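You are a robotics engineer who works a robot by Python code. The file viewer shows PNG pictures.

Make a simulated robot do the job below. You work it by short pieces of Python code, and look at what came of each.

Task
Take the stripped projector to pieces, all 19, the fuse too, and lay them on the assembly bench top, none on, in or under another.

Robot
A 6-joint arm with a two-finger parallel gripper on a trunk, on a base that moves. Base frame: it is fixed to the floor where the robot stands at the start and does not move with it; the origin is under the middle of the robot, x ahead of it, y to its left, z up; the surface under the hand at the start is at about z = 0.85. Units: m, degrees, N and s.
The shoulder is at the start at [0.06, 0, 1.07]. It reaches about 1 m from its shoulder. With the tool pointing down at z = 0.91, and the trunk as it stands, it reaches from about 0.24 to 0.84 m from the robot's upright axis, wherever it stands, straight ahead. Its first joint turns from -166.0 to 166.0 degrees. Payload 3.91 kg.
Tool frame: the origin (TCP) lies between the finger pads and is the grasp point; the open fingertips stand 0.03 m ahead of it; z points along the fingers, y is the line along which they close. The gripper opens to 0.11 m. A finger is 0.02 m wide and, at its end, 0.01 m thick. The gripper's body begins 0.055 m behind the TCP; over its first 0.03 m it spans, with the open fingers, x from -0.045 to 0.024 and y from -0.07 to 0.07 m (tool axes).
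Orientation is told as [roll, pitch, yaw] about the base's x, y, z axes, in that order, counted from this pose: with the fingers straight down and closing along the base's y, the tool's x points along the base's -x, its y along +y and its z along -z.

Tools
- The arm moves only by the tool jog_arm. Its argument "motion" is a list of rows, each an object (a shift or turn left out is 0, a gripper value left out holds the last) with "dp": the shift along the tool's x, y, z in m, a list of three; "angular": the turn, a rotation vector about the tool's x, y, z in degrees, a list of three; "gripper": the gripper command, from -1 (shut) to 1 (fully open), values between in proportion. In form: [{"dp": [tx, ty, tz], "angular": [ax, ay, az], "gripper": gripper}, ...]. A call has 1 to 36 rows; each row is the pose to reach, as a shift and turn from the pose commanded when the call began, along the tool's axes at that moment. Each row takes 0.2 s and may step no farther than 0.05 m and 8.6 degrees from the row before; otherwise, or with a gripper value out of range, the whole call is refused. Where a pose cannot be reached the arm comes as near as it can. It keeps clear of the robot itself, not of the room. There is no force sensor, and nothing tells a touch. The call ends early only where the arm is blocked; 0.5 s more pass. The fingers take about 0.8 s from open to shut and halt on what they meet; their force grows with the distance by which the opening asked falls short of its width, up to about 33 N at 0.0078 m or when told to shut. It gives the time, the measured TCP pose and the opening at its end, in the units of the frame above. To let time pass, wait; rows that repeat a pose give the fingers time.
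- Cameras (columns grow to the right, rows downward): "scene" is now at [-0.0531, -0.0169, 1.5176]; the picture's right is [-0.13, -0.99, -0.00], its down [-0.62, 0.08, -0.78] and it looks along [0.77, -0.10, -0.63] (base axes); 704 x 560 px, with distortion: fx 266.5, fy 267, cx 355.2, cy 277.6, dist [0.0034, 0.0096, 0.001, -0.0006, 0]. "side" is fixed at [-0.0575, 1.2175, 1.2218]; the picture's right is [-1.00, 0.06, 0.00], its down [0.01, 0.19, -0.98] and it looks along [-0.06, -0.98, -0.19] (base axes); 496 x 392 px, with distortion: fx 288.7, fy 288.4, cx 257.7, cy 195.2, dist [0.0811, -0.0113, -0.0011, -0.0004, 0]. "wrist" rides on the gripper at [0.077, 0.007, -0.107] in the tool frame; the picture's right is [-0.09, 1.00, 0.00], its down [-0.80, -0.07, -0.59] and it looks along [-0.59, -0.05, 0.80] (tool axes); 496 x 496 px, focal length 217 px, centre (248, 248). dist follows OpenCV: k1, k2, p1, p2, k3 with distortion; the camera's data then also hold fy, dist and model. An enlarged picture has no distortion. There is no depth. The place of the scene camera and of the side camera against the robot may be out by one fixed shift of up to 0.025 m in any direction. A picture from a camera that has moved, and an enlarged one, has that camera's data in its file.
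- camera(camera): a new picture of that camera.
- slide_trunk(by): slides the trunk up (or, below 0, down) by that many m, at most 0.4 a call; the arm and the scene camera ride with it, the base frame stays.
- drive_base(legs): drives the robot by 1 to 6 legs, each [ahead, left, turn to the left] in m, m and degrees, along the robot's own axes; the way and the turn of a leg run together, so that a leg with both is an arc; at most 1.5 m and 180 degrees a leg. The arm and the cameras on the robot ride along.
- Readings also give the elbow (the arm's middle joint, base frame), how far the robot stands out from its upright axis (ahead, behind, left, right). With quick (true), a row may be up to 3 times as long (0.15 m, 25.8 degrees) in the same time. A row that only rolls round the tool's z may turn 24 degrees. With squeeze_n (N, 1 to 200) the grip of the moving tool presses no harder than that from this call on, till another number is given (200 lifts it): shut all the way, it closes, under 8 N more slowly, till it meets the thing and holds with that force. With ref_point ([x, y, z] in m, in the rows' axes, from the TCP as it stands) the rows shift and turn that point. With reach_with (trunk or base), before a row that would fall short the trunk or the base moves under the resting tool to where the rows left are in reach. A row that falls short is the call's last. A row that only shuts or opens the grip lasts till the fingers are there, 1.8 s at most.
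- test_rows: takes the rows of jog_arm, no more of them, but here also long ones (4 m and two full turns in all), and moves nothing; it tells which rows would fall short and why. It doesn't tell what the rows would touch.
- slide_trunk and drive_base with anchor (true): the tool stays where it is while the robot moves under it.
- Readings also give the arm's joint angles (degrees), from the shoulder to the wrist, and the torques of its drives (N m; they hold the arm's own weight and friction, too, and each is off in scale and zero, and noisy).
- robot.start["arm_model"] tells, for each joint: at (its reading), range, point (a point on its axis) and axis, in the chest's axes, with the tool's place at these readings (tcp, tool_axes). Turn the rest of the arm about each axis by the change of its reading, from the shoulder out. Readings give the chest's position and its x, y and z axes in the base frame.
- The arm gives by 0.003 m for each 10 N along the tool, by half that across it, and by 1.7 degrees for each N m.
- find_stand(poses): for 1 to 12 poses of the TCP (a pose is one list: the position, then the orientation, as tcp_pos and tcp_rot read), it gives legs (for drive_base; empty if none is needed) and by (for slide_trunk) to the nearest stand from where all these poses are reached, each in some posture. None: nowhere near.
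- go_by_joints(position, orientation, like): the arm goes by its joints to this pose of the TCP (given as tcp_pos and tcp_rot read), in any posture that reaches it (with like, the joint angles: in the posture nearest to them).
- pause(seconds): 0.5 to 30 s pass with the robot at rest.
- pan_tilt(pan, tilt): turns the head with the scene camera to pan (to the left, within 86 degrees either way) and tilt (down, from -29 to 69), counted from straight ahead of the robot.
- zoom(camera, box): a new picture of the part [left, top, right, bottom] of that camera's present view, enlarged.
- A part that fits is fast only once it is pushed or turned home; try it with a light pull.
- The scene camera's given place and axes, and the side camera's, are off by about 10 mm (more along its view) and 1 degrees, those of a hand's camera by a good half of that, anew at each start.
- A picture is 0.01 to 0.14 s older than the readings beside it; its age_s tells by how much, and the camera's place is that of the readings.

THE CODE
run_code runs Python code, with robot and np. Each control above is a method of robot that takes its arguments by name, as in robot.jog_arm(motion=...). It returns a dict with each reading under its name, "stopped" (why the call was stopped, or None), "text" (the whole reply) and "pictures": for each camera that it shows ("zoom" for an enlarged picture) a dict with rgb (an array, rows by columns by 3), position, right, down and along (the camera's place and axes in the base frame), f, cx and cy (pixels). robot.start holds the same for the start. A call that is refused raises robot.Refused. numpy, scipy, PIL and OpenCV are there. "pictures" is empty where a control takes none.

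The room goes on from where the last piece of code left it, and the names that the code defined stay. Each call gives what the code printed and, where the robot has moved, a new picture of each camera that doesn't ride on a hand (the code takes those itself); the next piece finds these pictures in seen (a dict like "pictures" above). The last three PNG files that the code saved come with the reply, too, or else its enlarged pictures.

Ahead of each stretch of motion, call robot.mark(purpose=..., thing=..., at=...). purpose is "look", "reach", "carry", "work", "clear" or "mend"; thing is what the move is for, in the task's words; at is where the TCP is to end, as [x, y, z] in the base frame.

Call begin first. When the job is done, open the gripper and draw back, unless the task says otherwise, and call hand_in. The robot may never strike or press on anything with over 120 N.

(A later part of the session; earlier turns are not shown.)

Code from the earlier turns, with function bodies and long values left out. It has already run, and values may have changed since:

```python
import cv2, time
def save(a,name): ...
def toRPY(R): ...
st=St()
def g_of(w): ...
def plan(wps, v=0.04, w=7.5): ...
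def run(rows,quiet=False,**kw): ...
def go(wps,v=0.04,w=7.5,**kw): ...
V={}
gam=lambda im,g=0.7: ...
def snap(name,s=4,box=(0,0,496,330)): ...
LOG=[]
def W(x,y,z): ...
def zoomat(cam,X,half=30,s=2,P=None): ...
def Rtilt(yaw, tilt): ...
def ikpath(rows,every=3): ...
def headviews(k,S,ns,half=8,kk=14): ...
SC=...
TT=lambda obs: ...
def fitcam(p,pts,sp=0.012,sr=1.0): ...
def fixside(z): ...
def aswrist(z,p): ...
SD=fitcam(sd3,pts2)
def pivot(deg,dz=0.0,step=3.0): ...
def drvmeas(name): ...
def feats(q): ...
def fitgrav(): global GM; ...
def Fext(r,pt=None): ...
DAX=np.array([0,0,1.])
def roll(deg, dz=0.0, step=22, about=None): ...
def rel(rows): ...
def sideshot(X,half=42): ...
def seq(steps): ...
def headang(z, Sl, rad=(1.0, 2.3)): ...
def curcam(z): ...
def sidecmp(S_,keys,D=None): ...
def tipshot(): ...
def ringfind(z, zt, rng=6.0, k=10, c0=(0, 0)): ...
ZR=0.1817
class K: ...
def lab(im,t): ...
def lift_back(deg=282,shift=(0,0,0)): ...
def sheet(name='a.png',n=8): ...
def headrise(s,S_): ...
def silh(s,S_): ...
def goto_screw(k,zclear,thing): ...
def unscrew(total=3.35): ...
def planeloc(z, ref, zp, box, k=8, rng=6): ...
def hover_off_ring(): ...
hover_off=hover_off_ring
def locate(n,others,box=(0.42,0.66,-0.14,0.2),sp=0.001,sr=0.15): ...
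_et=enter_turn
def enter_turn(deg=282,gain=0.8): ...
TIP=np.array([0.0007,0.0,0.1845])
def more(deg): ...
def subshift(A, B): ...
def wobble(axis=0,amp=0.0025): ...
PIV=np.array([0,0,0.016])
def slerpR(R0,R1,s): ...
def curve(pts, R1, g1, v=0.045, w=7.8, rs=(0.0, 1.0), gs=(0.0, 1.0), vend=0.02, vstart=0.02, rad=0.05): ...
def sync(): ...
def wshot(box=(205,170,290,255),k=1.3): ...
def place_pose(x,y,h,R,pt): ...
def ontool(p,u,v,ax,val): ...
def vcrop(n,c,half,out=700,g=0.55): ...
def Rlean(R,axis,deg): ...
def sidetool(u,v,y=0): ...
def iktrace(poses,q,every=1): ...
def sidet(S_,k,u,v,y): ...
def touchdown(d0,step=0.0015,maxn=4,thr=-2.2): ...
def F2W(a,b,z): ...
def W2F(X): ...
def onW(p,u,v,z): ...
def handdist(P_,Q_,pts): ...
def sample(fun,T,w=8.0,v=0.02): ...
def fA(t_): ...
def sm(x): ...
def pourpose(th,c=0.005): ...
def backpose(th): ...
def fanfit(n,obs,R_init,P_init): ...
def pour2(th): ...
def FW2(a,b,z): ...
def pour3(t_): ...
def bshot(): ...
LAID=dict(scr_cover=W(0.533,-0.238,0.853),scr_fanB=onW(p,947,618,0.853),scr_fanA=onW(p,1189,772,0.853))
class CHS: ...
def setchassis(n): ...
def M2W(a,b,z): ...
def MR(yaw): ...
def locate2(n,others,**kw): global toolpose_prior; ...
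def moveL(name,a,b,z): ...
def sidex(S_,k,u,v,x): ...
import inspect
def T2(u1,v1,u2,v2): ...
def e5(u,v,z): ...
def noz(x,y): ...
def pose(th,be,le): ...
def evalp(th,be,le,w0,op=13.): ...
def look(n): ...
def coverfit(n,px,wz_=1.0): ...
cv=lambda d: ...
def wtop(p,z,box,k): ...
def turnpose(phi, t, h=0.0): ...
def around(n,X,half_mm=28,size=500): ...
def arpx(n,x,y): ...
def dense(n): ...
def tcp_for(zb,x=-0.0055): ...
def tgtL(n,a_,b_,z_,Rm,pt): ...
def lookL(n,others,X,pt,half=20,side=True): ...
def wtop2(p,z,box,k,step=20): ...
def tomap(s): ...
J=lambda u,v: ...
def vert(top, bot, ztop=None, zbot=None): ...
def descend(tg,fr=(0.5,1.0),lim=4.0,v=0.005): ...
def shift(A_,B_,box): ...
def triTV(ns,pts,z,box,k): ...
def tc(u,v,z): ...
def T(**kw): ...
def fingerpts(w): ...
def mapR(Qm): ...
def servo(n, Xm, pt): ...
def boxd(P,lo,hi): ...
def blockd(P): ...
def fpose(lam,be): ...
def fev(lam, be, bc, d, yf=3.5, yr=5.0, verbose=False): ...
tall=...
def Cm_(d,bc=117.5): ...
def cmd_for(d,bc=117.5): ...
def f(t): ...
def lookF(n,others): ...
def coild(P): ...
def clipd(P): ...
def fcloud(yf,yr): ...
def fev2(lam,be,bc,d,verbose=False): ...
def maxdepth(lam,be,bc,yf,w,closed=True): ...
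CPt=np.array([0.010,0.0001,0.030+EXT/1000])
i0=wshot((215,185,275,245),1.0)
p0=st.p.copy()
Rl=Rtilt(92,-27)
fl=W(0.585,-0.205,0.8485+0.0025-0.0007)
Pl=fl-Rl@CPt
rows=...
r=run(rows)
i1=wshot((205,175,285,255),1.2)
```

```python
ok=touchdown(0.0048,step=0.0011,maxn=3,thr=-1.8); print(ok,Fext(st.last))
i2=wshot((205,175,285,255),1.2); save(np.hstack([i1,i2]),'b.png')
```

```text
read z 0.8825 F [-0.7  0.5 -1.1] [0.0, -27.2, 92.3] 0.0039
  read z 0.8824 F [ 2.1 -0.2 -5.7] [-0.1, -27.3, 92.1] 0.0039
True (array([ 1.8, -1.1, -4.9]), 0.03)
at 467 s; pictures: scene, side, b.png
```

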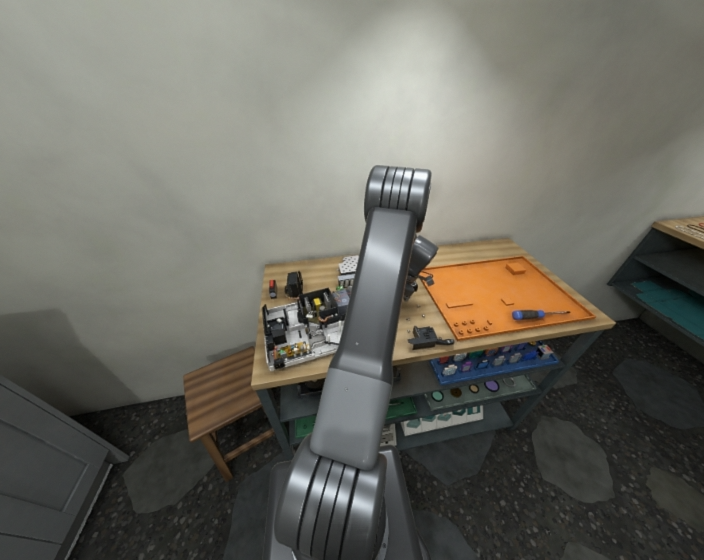

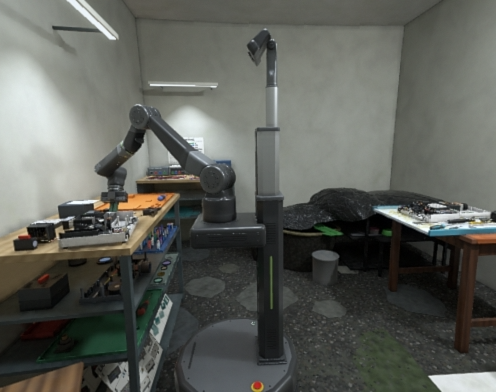

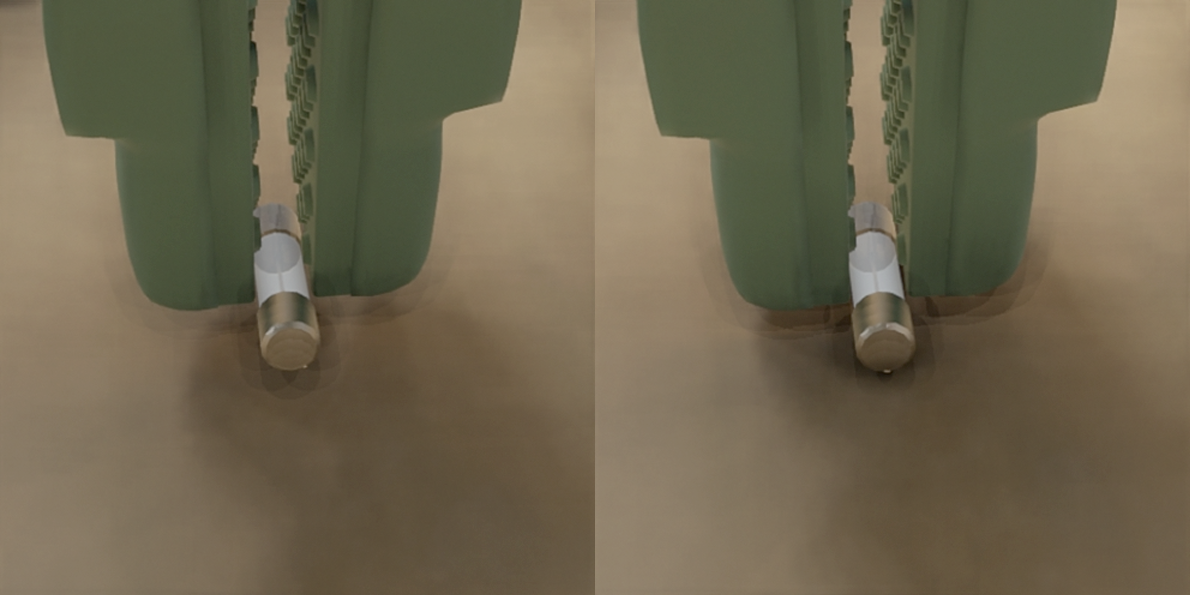

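```python
robot.mark(purpose='clear',thing='fuse',at=[0.585,-0.21,0.92])
r=run([(st.p+[0,0,0.0012],st.R,st.g),(st.p+[0,0,0.0015],st.R,g_of(0.0085))]); LAID['fuse']=W(0.588,-0.198,0.851)
save(wshot((205,175,285,255),1.2),'b.png')
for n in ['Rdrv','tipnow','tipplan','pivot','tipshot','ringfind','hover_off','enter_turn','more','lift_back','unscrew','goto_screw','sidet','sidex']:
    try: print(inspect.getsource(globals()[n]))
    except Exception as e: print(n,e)
print('TIP',TIP,'DAX',DAX,'PIV',PIV); print('K',vars(K) if hasattr(K,'__dict__') else K); print('SC',SC); print('SD',SD if not isinstance(SD,dict) or 'rgb' not in SD else 'pic')
```

```text
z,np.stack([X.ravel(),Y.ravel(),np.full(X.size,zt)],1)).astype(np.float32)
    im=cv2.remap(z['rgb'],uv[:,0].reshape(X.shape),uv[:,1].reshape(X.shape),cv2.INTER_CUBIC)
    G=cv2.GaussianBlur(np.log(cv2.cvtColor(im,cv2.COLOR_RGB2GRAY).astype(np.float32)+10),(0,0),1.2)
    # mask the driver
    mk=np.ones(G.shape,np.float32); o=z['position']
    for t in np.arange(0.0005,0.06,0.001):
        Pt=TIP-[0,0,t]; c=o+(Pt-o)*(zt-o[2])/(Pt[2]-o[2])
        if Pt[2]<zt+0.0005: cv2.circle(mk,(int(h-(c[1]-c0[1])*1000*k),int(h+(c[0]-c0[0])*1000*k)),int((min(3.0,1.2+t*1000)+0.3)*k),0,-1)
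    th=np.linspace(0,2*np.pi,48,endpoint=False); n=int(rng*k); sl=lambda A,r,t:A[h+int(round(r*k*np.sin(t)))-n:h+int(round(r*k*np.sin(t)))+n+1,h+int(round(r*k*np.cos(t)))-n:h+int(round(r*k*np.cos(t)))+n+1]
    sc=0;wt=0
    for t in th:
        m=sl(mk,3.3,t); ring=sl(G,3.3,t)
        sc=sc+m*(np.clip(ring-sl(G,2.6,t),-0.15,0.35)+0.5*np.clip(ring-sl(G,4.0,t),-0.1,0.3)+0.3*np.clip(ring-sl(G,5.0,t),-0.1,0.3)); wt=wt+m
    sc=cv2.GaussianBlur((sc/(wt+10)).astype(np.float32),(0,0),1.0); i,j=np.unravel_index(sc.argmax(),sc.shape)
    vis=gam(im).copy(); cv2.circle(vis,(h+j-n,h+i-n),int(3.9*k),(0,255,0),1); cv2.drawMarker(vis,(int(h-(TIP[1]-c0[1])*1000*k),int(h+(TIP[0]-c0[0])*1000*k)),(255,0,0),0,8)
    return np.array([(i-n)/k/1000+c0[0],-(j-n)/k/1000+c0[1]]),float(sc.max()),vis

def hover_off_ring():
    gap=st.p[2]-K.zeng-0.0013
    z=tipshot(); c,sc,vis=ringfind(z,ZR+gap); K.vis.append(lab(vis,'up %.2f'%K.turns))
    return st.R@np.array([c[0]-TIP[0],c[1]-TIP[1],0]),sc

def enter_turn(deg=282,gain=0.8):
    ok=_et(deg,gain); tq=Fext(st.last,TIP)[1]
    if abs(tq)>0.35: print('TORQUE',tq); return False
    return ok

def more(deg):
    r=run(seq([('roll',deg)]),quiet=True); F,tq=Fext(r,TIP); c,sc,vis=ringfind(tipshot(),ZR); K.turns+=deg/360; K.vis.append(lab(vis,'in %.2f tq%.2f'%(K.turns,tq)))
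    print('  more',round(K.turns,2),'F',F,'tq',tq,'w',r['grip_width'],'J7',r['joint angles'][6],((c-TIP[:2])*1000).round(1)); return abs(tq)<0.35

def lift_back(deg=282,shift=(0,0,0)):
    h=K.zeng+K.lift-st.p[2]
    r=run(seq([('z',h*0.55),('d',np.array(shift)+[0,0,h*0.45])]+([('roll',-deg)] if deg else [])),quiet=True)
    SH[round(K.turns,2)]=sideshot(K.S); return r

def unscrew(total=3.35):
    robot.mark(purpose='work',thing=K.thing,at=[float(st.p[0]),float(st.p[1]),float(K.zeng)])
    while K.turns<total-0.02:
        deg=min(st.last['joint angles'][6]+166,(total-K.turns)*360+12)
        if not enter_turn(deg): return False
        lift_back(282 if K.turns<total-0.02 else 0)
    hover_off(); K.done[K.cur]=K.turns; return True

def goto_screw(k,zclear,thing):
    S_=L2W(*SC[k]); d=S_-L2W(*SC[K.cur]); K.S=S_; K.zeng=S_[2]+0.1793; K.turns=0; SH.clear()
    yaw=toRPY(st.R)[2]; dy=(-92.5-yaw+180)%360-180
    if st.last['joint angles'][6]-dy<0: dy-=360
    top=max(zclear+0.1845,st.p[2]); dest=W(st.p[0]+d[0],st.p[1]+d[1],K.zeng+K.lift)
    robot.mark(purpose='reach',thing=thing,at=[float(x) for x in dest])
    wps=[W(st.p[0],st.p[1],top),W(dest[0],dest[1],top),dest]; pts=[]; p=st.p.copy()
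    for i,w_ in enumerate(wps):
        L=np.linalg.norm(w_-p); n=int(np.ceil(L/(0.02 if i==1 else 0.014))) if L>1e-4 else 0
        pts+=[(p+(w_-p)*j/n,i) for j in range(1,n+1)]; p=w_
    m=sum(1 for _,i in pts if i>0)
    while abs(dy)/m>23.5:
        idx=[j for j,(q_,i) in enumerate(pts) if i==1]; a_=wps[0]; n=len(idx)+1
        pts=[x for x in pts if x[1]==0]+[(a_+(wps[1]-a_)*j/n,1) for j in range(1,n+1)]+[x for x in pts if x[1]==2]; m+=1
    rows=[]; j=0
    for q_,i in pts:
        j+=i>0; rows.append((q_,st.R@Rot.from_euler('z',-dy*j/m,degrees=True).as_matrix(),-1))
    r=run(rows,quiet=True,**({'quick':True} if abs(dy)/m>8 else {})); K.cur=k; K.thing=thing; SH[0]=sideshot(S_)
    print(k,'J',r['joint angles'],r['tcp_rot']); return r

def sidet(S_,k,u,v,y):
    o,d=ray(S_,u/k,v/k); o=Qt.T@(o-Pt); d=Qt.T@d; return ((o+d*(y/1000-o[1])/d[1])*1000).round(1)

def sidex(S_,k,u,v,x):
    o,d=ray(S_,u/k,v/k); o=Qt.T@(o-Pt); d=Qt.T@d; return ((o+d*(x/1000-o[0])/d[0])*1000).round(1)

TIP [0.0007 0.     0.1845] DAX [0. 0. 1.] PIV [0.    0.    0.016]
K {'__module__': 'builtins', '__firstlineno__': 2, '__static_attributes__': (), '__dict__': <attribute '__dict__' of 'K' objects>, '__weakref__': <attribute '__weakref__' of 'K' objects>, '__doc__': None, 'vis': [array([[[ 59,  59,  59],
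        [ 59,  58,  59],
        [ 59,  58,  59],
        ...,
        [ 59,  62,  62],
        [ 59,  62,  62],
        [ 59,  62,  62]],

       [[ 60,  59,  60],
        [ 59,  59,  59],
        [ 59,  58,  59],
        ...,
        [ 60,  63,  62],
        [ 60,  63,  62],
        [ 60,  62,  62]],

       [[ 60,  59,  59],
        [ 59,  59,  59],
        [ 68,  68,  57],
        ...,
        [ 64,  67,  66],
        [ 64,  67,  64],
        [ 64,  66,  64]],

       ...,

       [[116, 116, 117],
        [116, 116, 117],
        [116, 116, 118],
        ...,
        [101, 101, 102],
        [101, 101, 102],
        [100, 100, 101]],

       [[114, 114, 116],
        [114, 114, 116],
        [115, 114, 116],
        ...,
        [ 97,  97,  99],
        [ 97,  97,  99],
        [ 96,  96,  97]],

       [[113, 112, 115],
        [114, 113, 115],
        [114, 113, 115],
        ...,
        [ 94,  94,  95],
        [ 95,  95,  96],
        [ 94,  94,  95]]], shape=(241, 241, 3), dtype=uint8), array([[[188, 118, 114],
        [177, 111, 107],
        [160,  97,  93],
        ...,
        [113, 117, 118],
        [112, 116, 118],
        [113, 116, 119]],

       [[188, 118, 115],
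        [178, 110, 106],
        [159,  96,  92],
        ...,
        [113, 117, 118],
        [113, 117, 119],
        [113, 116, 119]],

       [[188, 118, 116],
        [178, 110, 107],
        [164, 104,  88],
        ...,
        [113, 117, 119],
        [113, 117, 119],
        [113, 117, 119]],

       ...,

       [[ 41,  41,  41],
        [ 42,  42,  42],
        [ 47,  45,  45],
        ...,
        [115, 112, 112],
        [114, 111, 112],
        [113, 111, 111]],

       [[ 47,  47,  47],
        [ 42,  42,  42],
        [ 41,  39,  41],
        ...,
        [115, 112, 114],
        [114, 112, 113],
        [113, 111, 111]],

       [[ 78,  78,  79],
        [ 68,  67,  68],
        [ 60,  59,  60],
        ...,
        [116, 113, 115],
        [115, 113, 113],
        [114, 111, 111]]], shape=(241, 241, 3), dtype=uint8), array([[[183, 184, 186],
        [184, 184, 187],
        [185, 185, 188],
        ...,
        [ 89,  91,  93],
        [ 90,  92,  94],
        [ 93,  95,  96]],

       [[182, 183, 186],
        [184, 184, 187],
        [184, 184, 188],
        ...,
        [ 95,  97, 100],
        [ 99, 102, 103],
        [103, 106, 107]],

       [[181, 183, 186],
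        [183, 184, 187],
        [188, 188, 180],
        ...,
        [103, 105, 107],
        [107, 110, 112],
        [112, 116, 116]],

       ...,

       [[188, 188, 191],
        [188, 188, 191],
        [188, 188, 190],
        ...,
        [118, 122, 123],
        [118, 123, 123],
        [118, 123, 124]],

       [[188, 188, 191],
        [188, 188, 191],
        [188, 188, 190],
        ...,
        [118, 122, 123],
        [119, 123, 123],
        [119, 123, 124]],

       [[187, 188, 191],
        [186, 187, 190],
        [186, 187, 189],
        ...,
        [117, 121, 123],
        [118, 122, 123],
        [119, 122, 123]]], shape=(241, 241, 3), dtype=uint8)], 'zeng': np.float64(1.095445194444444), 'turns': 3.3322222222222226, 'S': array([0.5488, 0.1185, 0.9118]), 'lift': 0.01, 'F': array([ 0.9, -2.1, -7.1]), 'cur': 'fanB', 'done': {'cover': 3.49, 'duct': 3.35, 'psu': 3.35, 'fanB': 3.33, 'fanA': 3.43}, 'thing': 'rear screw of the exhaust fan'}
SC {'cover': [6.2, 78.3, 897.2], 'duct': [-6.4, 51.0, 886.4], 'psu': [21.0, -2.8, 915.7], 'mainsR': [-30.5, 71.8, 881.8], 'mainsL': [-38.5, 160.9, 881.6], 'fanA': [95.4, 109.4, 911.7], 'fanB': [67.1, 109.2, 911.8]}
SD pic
at 468 s; pictures: scene, side, b.png
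```

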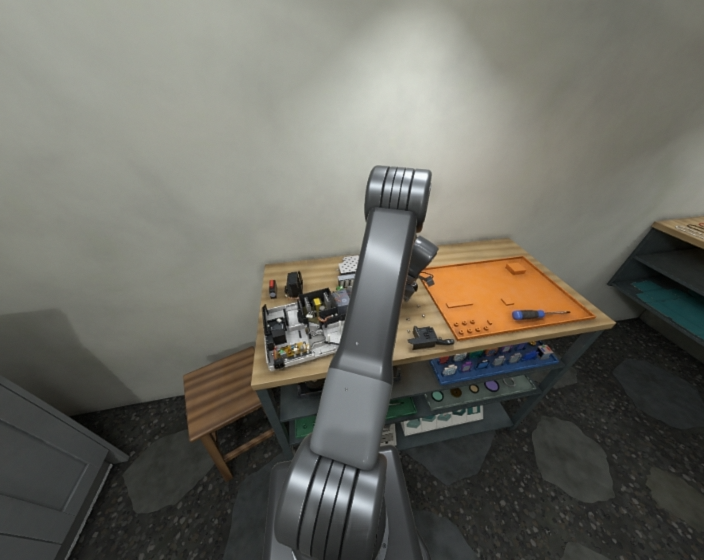

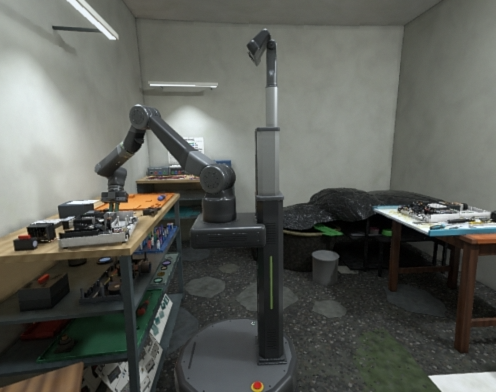

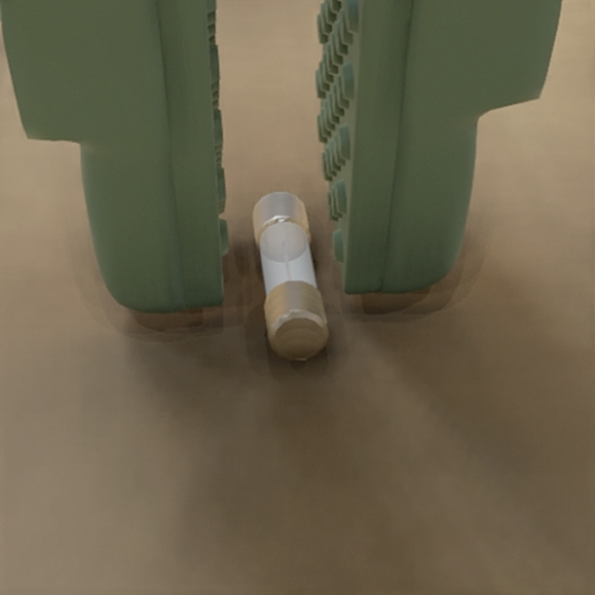

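```python
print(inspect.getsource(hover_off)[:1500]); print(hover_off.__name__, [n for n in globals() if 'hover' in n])
for n in('s1','s2','s3','s4','s5','s6','t1','t2','t3','t4','t5','t6'):
    print(n,V[n].get('tcp'),V[n].get('w'))
save(np.hstack([gam(cv2.resize(V[n]['rgb'],None,fx=0.4,fy=0.4,interpolation=cv2.INTER_AREA))[:520] for n in('s2','s3')]),'a.png')
save(np.hstack([gam(cv2.resize(V[n]['rgb'],None,fx=0.4,fy=0.4,interpolation=cv2.INTER_AREA))[:520] for n in('s4','s6')]),'b.png')
```

```text
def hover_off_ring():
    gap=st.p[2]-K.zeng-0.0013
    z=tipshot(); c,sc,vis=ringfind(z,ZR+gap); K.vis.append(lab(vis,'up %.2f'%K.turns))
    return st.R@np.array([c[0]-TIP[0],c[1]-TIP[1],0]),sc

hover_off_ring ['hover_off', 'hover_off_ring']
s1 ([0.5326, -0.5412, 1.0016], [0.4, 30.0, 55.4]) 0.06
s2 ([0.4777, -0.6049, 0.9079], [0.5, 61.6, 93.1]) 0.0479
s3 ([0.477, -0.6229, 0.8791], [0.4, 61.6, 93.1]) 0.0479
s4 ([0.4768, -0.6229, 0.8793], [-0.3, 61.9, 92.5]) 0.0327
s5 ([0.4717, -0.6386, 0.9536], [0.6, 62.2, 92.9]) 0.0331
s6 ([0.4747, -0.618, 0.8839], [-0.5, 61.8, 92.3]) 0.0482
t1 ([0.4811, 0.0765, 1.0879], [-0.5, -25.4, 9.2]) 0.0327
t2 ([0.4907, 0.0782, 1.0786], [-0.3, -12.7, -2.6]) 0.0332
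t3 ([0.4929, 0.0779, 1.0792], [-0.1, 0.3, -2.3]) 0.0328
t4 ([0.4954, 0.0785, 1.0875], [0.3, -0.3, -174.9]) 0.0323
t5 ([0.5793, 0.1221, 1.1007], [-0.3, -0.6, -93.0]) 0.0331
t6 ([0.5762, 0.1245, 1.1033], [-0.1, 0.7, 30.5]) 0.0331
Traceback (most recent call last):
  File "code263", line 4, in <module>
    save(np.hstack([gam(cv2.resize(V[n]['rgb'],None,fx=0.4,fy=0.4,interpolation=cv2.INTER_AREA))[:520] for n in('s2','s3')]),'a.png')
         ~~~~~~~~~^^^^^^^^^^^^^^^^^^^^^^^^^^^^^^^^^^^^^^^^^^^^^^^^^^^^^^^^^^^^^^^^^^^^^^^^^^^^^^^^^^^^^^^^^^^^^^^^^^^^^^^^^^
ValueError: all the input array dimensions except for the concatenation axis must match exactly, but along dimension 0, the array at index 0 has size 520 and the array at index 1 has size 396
at 468 s; pictures: none, as the robot has not moved
```

```python
def small(n,h=500):
    im=V[n]['rgb']; k=h/im.shape[0]; im=gam(cv2.resize(im,(int(im.shape[1]*k),h),interpolation=cv2.INTER_AREA)).copy(); cv2.putText(im,n,(5,15),0,0.5,(255,0,0),1); return im
save(np.hstack([small(n) for n in('s2','s3','s4')]),'a.png'); save(np.hstack([small(n) for n in('s6','t1','t3')]),'b.png')
```

```text
at 468 s; pictures: none, as the robot has not moved
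```

```python
A=np.hstack([small(n,380) for n in('s2','s3','s4')]); B=np.hstack([small(n,380) for n in('s6','t1','t3')]); print(A.shape,B.shape,A.dtype)
save(A,'a.png'); save(B,'b.png')
```

```text
(380, 1711, 3) (380, 1711, 3) uint8
at 468 s; pictures: a.png, b.png
```

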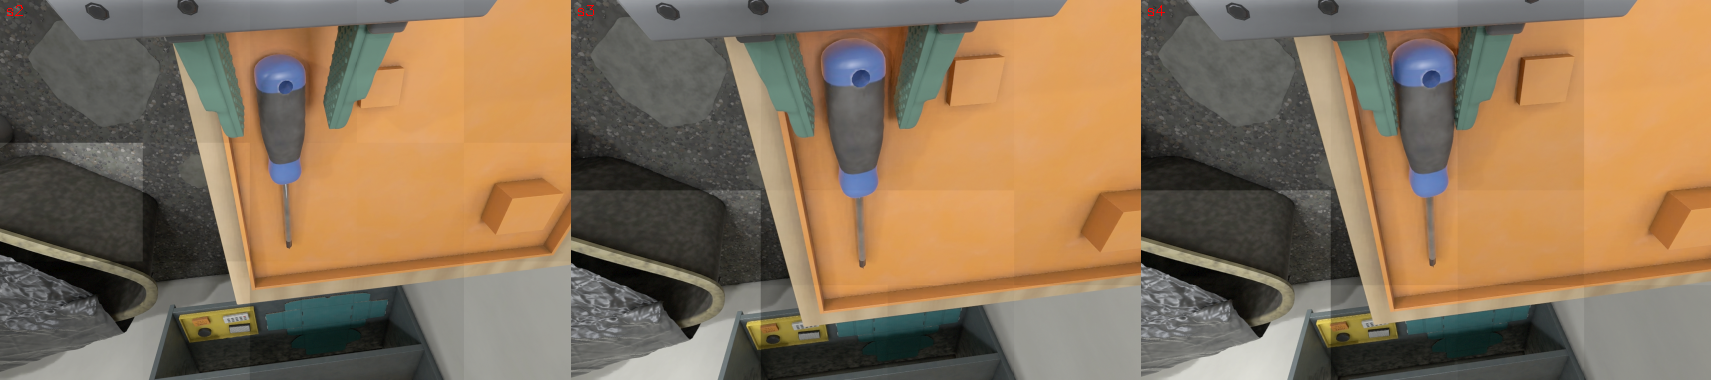

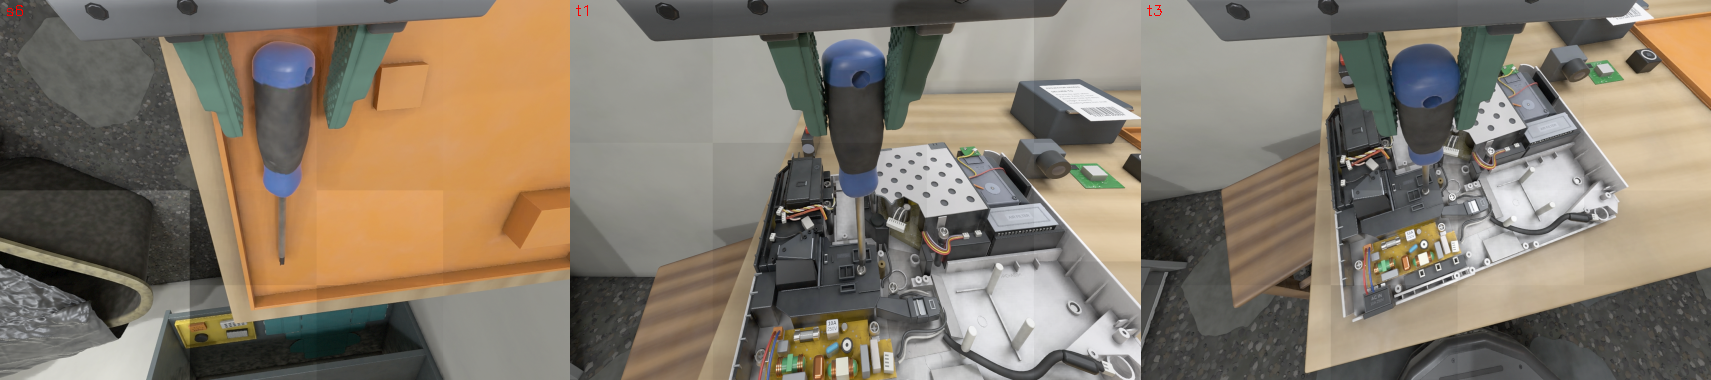

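```python
Rg=Rtilt(92.7,62); hov=W(0.4765,-0.606,0.909)
robot.mark(purpose='reach',thing='screwdriver',at=[0.4765,-0.622,0.880])
rows=curve([st.p+[0,0,0.05],W(0.53,-0.42,0.985),hov+[0.003,0.025,0.03],hov],Rg,g_of(0.048),rs=(0.08,0.85),gs=(0.15,0.6),v=0.045,vstart=0.01,vend=0.008,rad=0.04)
print(len(rows)); ikpath(rows,4)
r=run(rows,squeeze_n=200)
p=snap('s7'); save(gam(p['rgb'][0:1200,500:1500]),'b.png')
sc=zoomat('scene',W(0.53,0.03,0.885),66,2); save(gam(sc['rgb'],0.65),'a.png'); V['sc1']=sc
```

```text
17
0 [ 0.585 -0.21   0.901] [  24.   58.    0.   63.   25.   73. -127.]
4 [ 0.562 -0.299  0.956] [  25.   50.    0.   69.    3.   62. -119.]
8 [ 0.531 -0.414  0.98 ] [ 29.  48.   0.  79. -33.  43. -99.]
12 [ 0.497 -0.526  0.955] [  41.   56.    0.   87. -101.   37.  -45.]
16 [ 0.476 -0.606  0.909] [  49.   66.    0.   78. -118.   38.  -36.]
t 471.9 L [-116.7 -593.8  906. ] pos [0.4797, -0.6048, 0.906] rot [0.3, 61.8, 93.2] w 0.0485 stop None 
  err mm [ 3.2  1.2 -3. ] J [48.9, 65.7, 0.0, 78.6, -117.8, 38.1, -35.9] T [0.83, -27.46, 0.9, -5.22, -0.33, 0.6, 0.1]
at 472 s; pictures: scene, side, b.png, a.png
```

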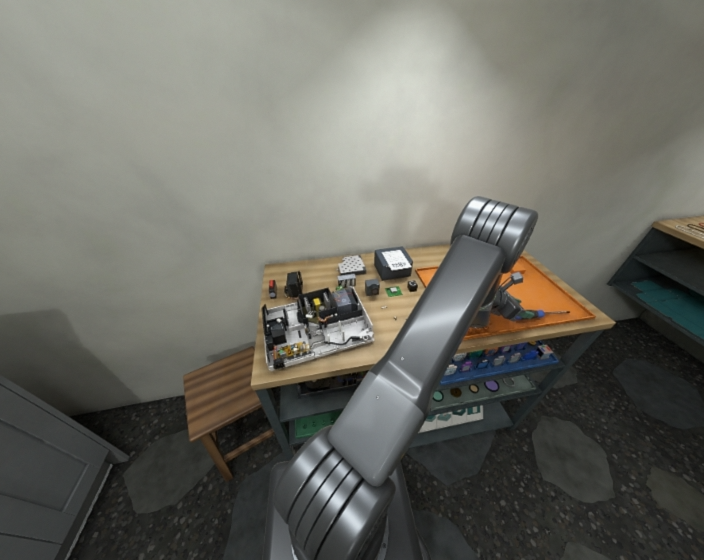

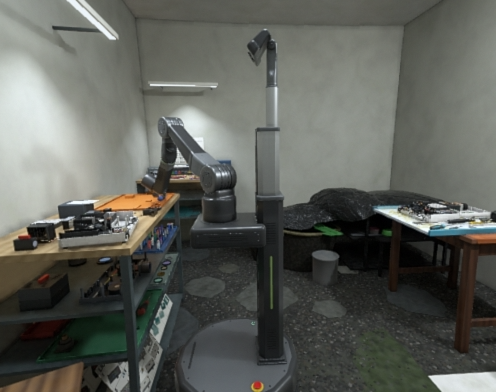

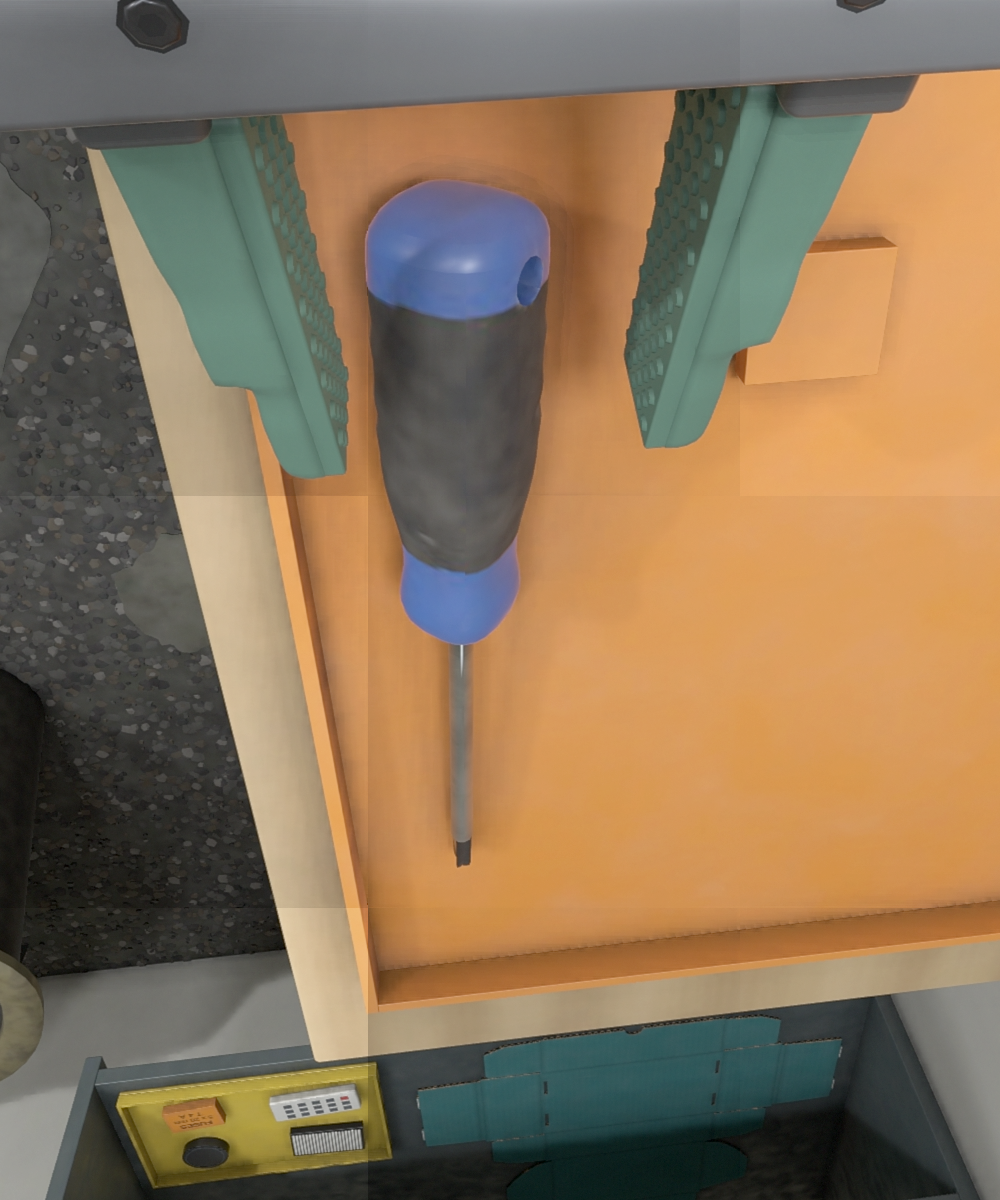

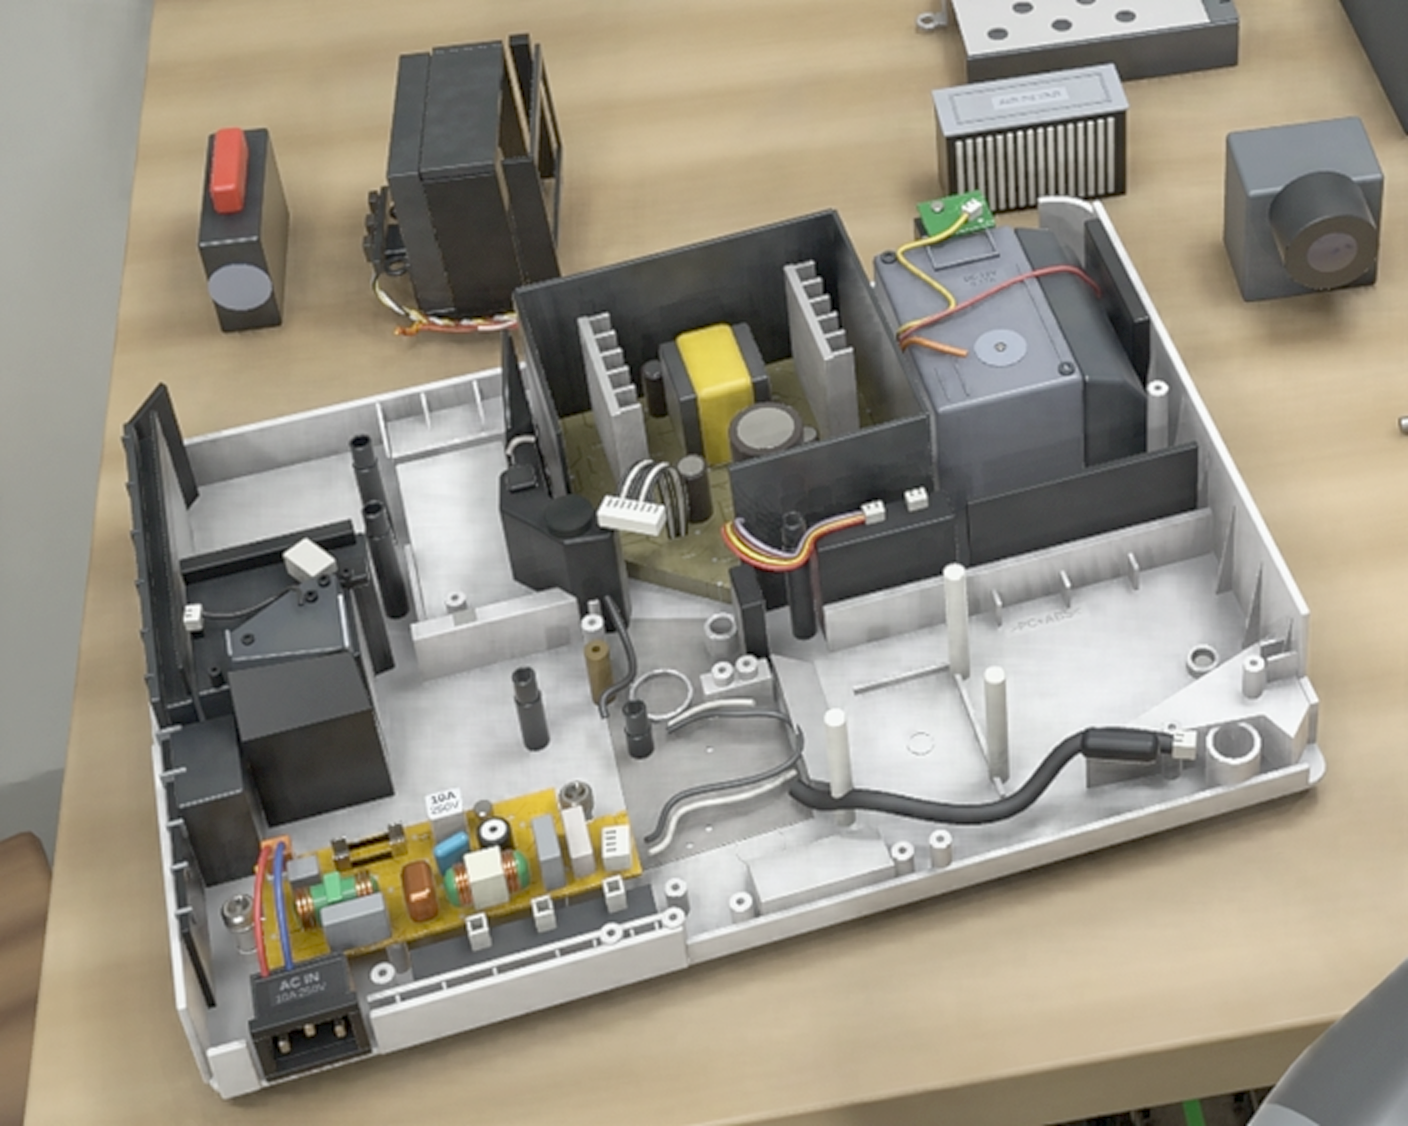

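```python
def drv(n):
    p=V[n]; im=p['rgb'].astype(np.float32); m=((im[...,2]>im[...,0]*1.25)&(im[...,2]>im[...,1]*1.15)&(im[...,2]>60)).astype(np.uint8)
    m[:,:int(m.shape[1]*0.35)]=0; m[:,int(m.shape[1]*0.65):]=0; m[int(m.shape[0]*0.6):]=0; m[:int(m.shape[0]*0.09)]=0
    nl,lb,ss,cc=cv2.connectedComponentsWithStats(m); o=np.argsort(-ss[1:,4])[:2]+1; o=sorted(o,key=lambda i:cc[i][1])
    out=[]
    for i,end in zip(o,(0,1)):
        x,y,w_,h_,_=ss[i]; ys,xs=np.nonzero(lb==i); 
        out.append(onW(p,x+w_/2,y+(h_ if end else 0),0.8685))
    d=out[1]-out[0]; return (out[0]*1000).round(1),(out[1]*1000).round(1),round(np.degrees(np.arctan2(d[0],-d[1])),1)
for n in('s2','s3','s6','s7'): print(n,drv(n),V[n]['tool'][0].round(4))
print('tip',onW(V['s7'],963,865,0.864))
```

```text
s2 (array([ 477.7, -600.9,  868.5]), array([ 480.7, -709.2,  868.5]), np.float64(1.6)) [ 0.4776 -0.6049  0.908 ]
s3 (array([ 478. , -604.2,  868.5]), array([ 481. , -710.7,  868.5]), np.float64(1.6)) [ 0.4775 -0.623   0.8791]
s6 (array([ 475.7, -601. ,  868.5]), array([ 474.7, -710.4,  868.5]), np.float64(-0.5)) [ 0.4749 -0.6175  0.8838]
s7 (array([ 476.1, -598.5,  868.5]), array([ 475.2, -708.6,  868.5]), np.float64(-0.5)) [ 0.4793 -0.6049  0.9062]
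tip [ 0.4758 -0.7963  0.864 ]
at 472 s; pictures: none, as the robot has not moved
```

```python
import inspect
names=['sync','go','run','plan','rel','seq','curve','sample','Rtilt','Rlean','Rdrv','tipplan','pivot','touchdown','descend','dF','Fext']
print(st.p, toRPY(st.R), st.g)
```

```text
[ 0.4765 -0.606   0.909 ] [ 0.  62.  92.7] -0.1272727272727272
at 472 s; pictures: none, as the robot has not moved
```

```python
names=['hover_off','enter_turn','more','lift_back','unscrew','goto_screw','tipshot','ringfind','tipnow','snap','locate2','setchassis','M2W','MR','lookL','servo','sideshot','zoomat','wshot','wz','around','arpx','T','show','pulltest','moveL','handdist','ikpath','iktrace']
names=['hover_off','enter_turn','more','lift_back','unscrew','goto_screw','tipshot','ringfind','tipnow']
names=['snap','locate2','setchassis','M2W','MR','mapR','lookL','servo','sideshot','zoomat','wshot','wz','around','arpx','T','show','pulltest','moveL','tomap','shift','wtop2']
ims=[]
for n in ['s3','s4','t1','t2','t3','s7']:
    p=V[n]; print(n,p['tcp'],p['w'],p['rgb'].shape)
    ims.append(lab(gam(cv2.resize(p['rgb'],(660,440),interpolation=cv2.INTER_AREA)),n))
save(np.vstack([np.hstack(ims[:3]),np.hstack(ims[3:])]),'a.png')
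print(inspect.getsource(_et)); print(hover_off, ZR)
for r in LOG:
    if 45<r['time_s']<110: print(r['time_s'],r['tcp_pos'],r['tcp_rot'],r['grip_width'],r['joint angles'])
```

```text
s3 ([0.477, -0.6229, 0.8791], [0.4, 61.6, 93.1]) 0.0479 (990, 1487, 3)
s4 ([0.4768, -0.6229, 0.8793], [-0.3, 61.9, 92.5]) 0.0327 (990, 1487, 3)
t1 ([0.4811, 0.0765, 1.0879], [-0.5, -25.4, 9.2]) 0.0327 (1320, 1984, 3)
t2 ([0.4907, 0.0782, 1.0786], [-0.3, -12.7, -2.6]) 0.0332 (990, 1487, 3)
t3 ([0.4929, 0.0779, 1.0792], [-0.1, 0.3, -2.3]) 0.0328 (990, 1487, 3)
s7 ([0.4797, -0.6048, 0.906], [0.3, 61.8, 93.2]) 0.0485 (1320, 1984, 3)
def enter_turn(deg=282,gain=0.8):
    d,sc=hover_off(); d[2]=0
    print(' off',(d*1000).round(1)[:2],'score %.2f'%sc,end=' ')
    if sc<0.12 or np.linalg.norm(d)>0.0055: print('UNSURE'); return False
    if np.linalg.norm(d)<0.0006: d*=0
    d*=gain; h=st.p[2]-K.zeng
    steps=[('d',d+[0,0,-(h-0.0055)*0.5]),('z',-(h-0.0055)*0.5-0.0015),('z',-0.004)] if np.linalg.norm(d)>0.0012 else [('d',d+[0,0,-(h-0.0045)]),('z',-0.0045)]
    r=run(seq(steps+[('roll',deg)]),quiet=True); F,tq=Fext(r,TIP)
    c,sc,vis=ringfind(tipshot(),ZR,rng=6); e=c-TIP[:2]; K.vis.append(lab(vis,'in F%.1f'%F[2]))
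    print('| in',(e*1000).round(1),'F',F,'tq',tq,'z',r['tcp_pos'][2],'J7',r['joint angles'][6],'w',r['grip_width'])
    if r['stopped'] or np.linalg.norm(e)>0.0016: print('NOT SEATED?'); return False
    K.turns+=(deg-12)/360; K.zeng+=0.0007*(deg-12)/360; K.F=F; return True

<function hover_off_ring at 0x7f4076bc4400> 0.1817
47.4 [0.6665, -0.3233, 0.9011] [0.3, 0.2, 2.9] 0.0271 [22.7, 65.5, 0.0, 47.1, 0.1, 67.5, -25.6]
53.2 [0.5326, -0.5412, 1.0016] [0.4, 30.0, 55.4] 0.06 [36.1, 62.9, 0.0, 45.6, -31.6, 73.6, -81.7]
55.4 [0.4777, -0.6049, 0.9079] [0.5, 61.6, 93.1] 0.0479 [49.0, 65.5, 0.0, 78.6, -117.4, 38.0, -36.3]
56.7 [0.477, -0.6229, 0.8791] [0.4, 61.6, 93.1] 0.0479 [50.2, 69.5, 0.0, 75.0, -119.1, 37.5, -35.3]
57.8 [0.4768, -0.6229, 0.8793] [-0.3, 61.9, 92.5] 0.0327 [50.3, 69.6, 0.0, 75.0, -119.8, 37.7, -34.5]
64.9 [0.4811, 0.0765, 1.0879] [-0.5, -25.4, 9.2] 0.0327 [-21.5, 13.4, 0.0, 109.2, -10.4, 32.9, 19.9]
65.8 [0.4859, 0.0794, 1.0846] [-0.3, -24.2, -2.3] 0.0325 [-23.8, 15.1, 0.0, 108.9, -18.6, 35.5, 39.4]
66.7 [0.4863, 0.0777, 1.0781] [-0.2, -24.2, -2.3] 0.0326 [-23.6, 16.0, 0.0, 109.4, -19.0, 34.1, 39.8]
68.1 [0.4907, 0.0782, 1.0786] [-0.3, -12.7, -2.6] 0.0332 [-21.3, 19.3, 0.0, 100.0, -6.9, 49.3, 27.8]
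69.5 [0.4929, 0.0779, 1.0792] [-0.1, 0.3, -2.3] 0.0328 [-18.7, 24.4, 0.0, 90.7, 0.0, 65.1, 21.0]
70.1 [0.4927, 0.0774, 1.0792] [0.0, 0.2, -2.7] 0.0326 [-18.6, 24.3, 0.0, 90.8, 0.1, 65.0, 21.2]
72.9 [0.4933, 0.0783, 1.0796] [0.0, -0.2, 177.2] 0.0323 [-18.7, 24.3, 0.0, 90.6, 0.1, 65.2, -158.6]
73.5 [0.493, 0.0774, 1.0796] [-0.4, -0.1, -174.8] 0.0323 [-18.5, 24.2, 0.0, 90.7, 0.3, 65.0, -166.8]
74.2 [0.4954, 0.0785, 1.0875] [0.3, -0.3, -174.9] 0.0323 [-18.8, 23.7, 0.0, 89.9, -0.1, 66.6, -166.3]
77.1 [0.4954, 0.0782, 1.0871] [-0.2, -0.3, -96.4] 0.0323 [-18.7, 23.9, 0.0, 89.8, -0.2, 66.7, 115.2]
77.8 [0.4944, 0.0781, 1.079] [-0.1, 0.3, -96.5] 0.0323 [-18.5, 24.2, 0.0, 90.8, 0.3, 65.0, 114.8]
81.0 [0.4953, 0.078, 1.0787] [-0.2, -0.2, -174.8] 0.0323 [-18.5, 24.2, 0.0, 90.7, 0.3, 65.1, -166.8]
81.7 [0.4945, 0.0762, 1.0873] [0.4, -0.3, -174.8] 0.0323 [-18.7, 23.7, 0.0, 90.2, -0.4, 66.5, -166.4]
at 472 s; pictures: a.png
```

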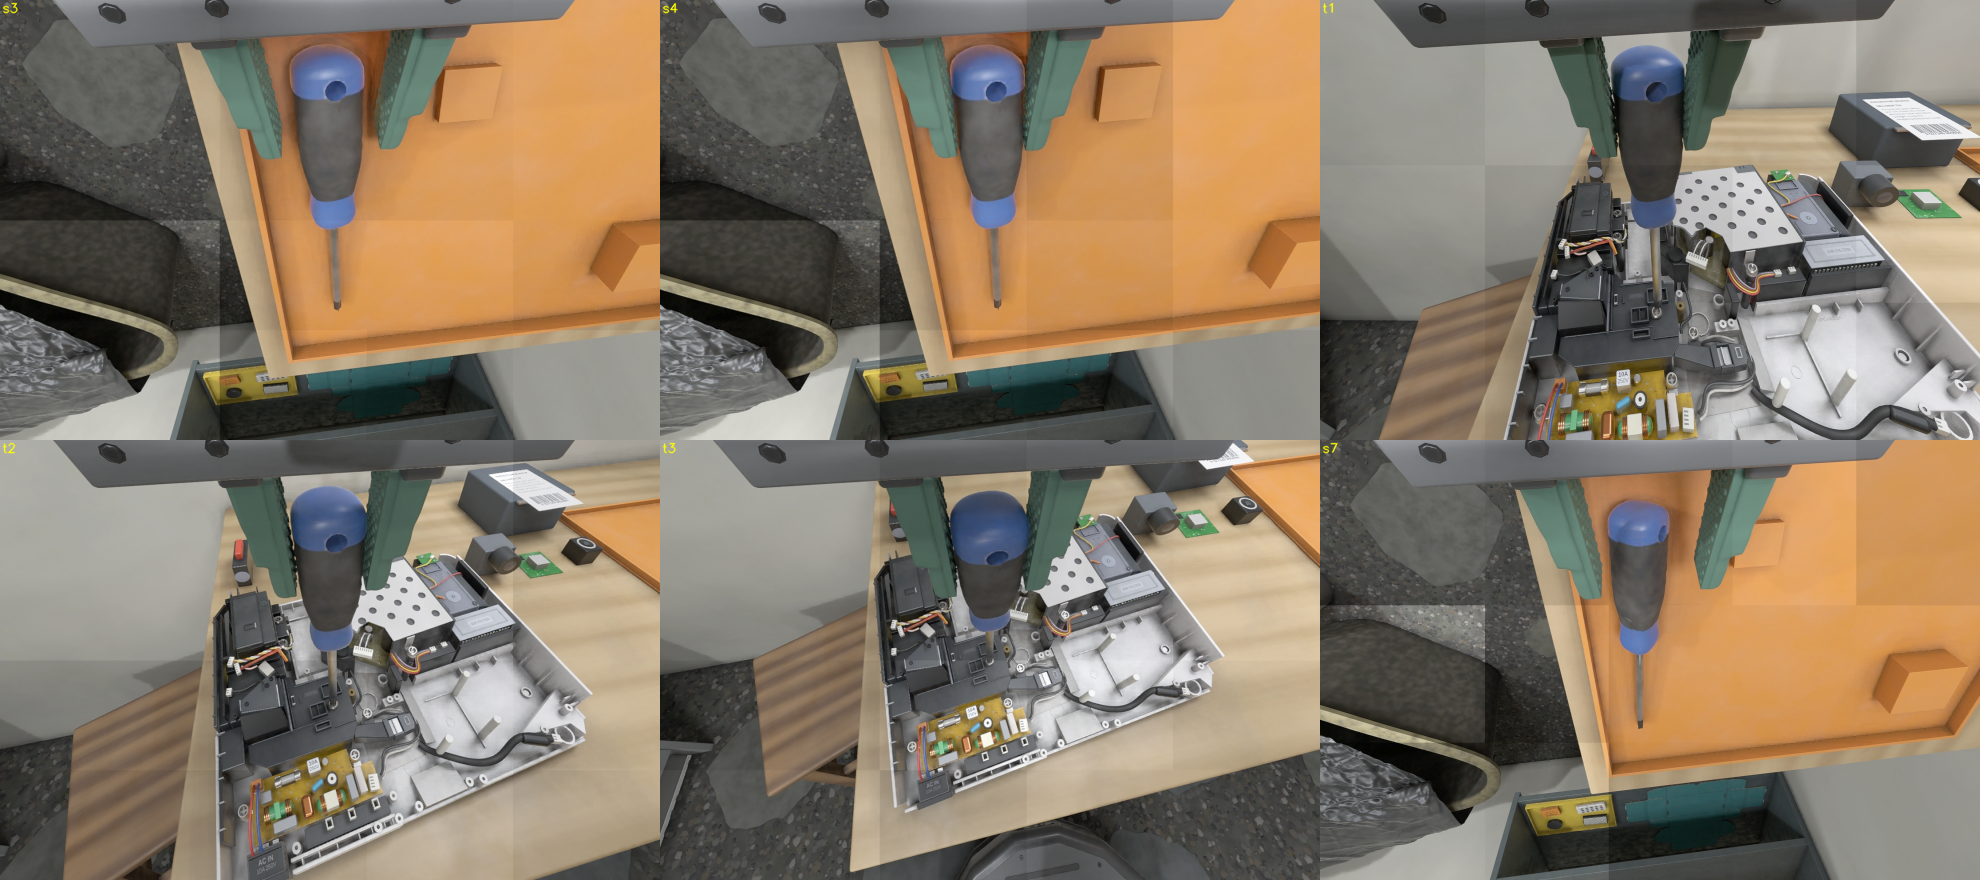

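```python
robot.mark(purpose='reach',thing='screwdriver',at=[0.475,-0.6205,0.879])
r=go([(W(0.4735,-0.6150,0.893),Rtilt(91.0,62),None),(W(0.4735,-0.6210,0.8805),Rtilt(90.6,62),None)],v=0.01)
print(Fext(r))
p=snap('s8'); save(np.hstack([gam(cv2.resize(V[n]['rgb'],(990,660),interpolation=cv2.INTER_AREA)) for n in('s3','s8')]),'a.png')
```

```text
t 473.0 L [-120.3 -606.1  878.6] pos [0.4781, -0.6175, 0.8786] rot [0.6, 61.4, 91.7] w 0.0485 stop None 
  err mm [ 4.6  3.5 -1.9] J [49.3, 69.6, 0.0, 75.2, -116.5, 38.9, -36.1] T [1.17, -28.46, 0.67, -5.16, -0.22, 0.82, 0.03]
(array([-2. ,  1. ,  0.1]), -0.04)
at 473 s; pictures: scene, side, a.png
```

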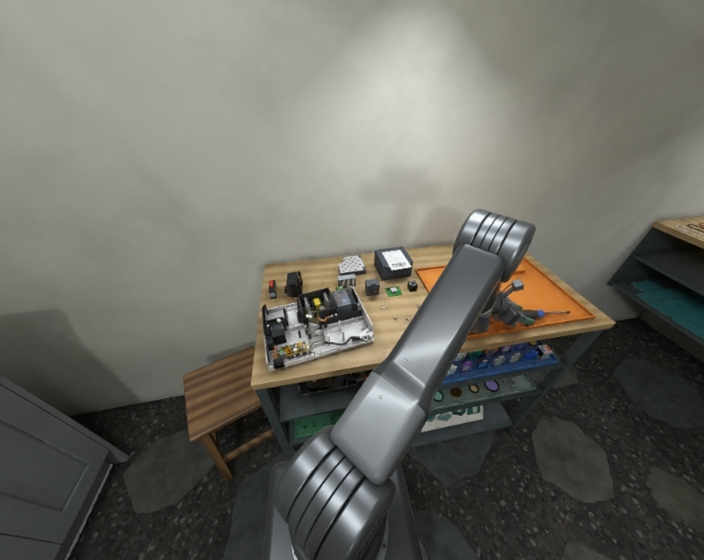

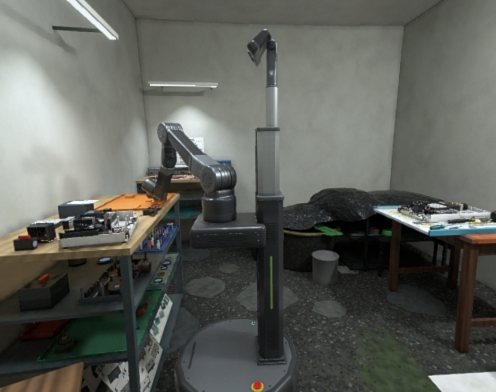

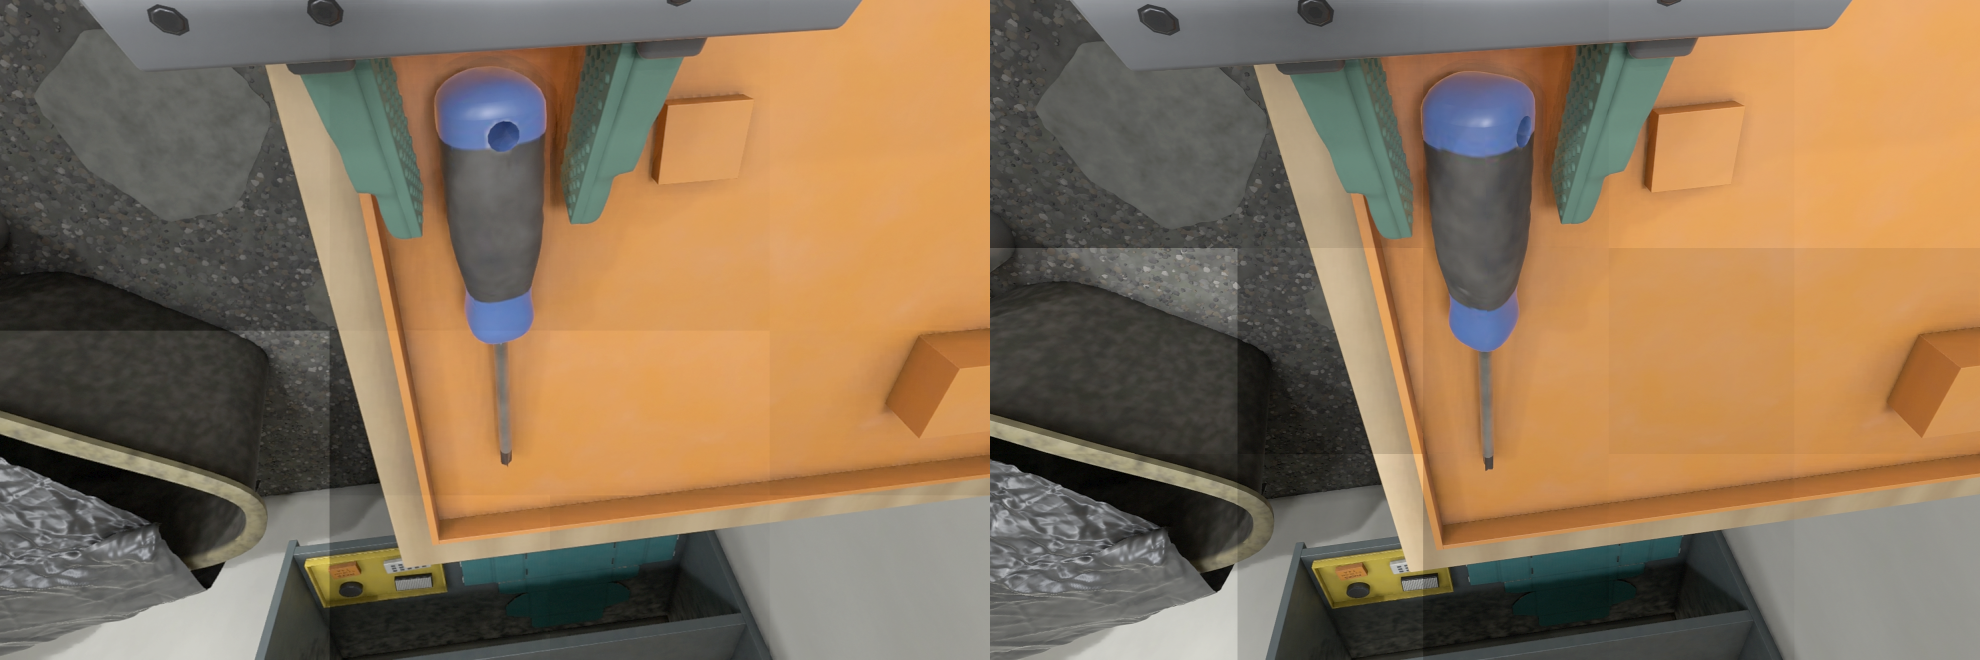

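```python
robot.mark(purpose='reach',thing='screwdriver',at=[0.4755,-0.6205,0.879])
rows=plan([(W(0.4720,-0.6235,0.8810),Rtilt(89.8,62.2),None)],v=0.01)
rows+=[(rows[-1][0],rows[-1][1],-1.0)]
r=run(rows,squeeze_n=200); print(Fext(r))
p=snap('s9'); save(np.hstack([gam(cv2.resize(V[n]['rgb'],(990,660),interpolation=cv2.INTER_AREA)) for n in('s4','s9')]),'a.png')
```

```text
t 474.3 L [-123.5 -608.4  878.5] pos [0.4754, -0.6203, 0.8785] rot [0.3, 61.7, 90.4] w 0.0332 stop None 
  err mm [ 3.4  3.2 -2.5] J [49.2, 69.8, 0.0, 74.6, -115.0, 39.3, -37.0] T [0.96, -28.28, 0.67, -5.59, -0.27, 0.95, 0.07]
(array([-2. ,  1. ,  0.6]), -0.0)
at 474 s; pictures: scene, side, a.png
```

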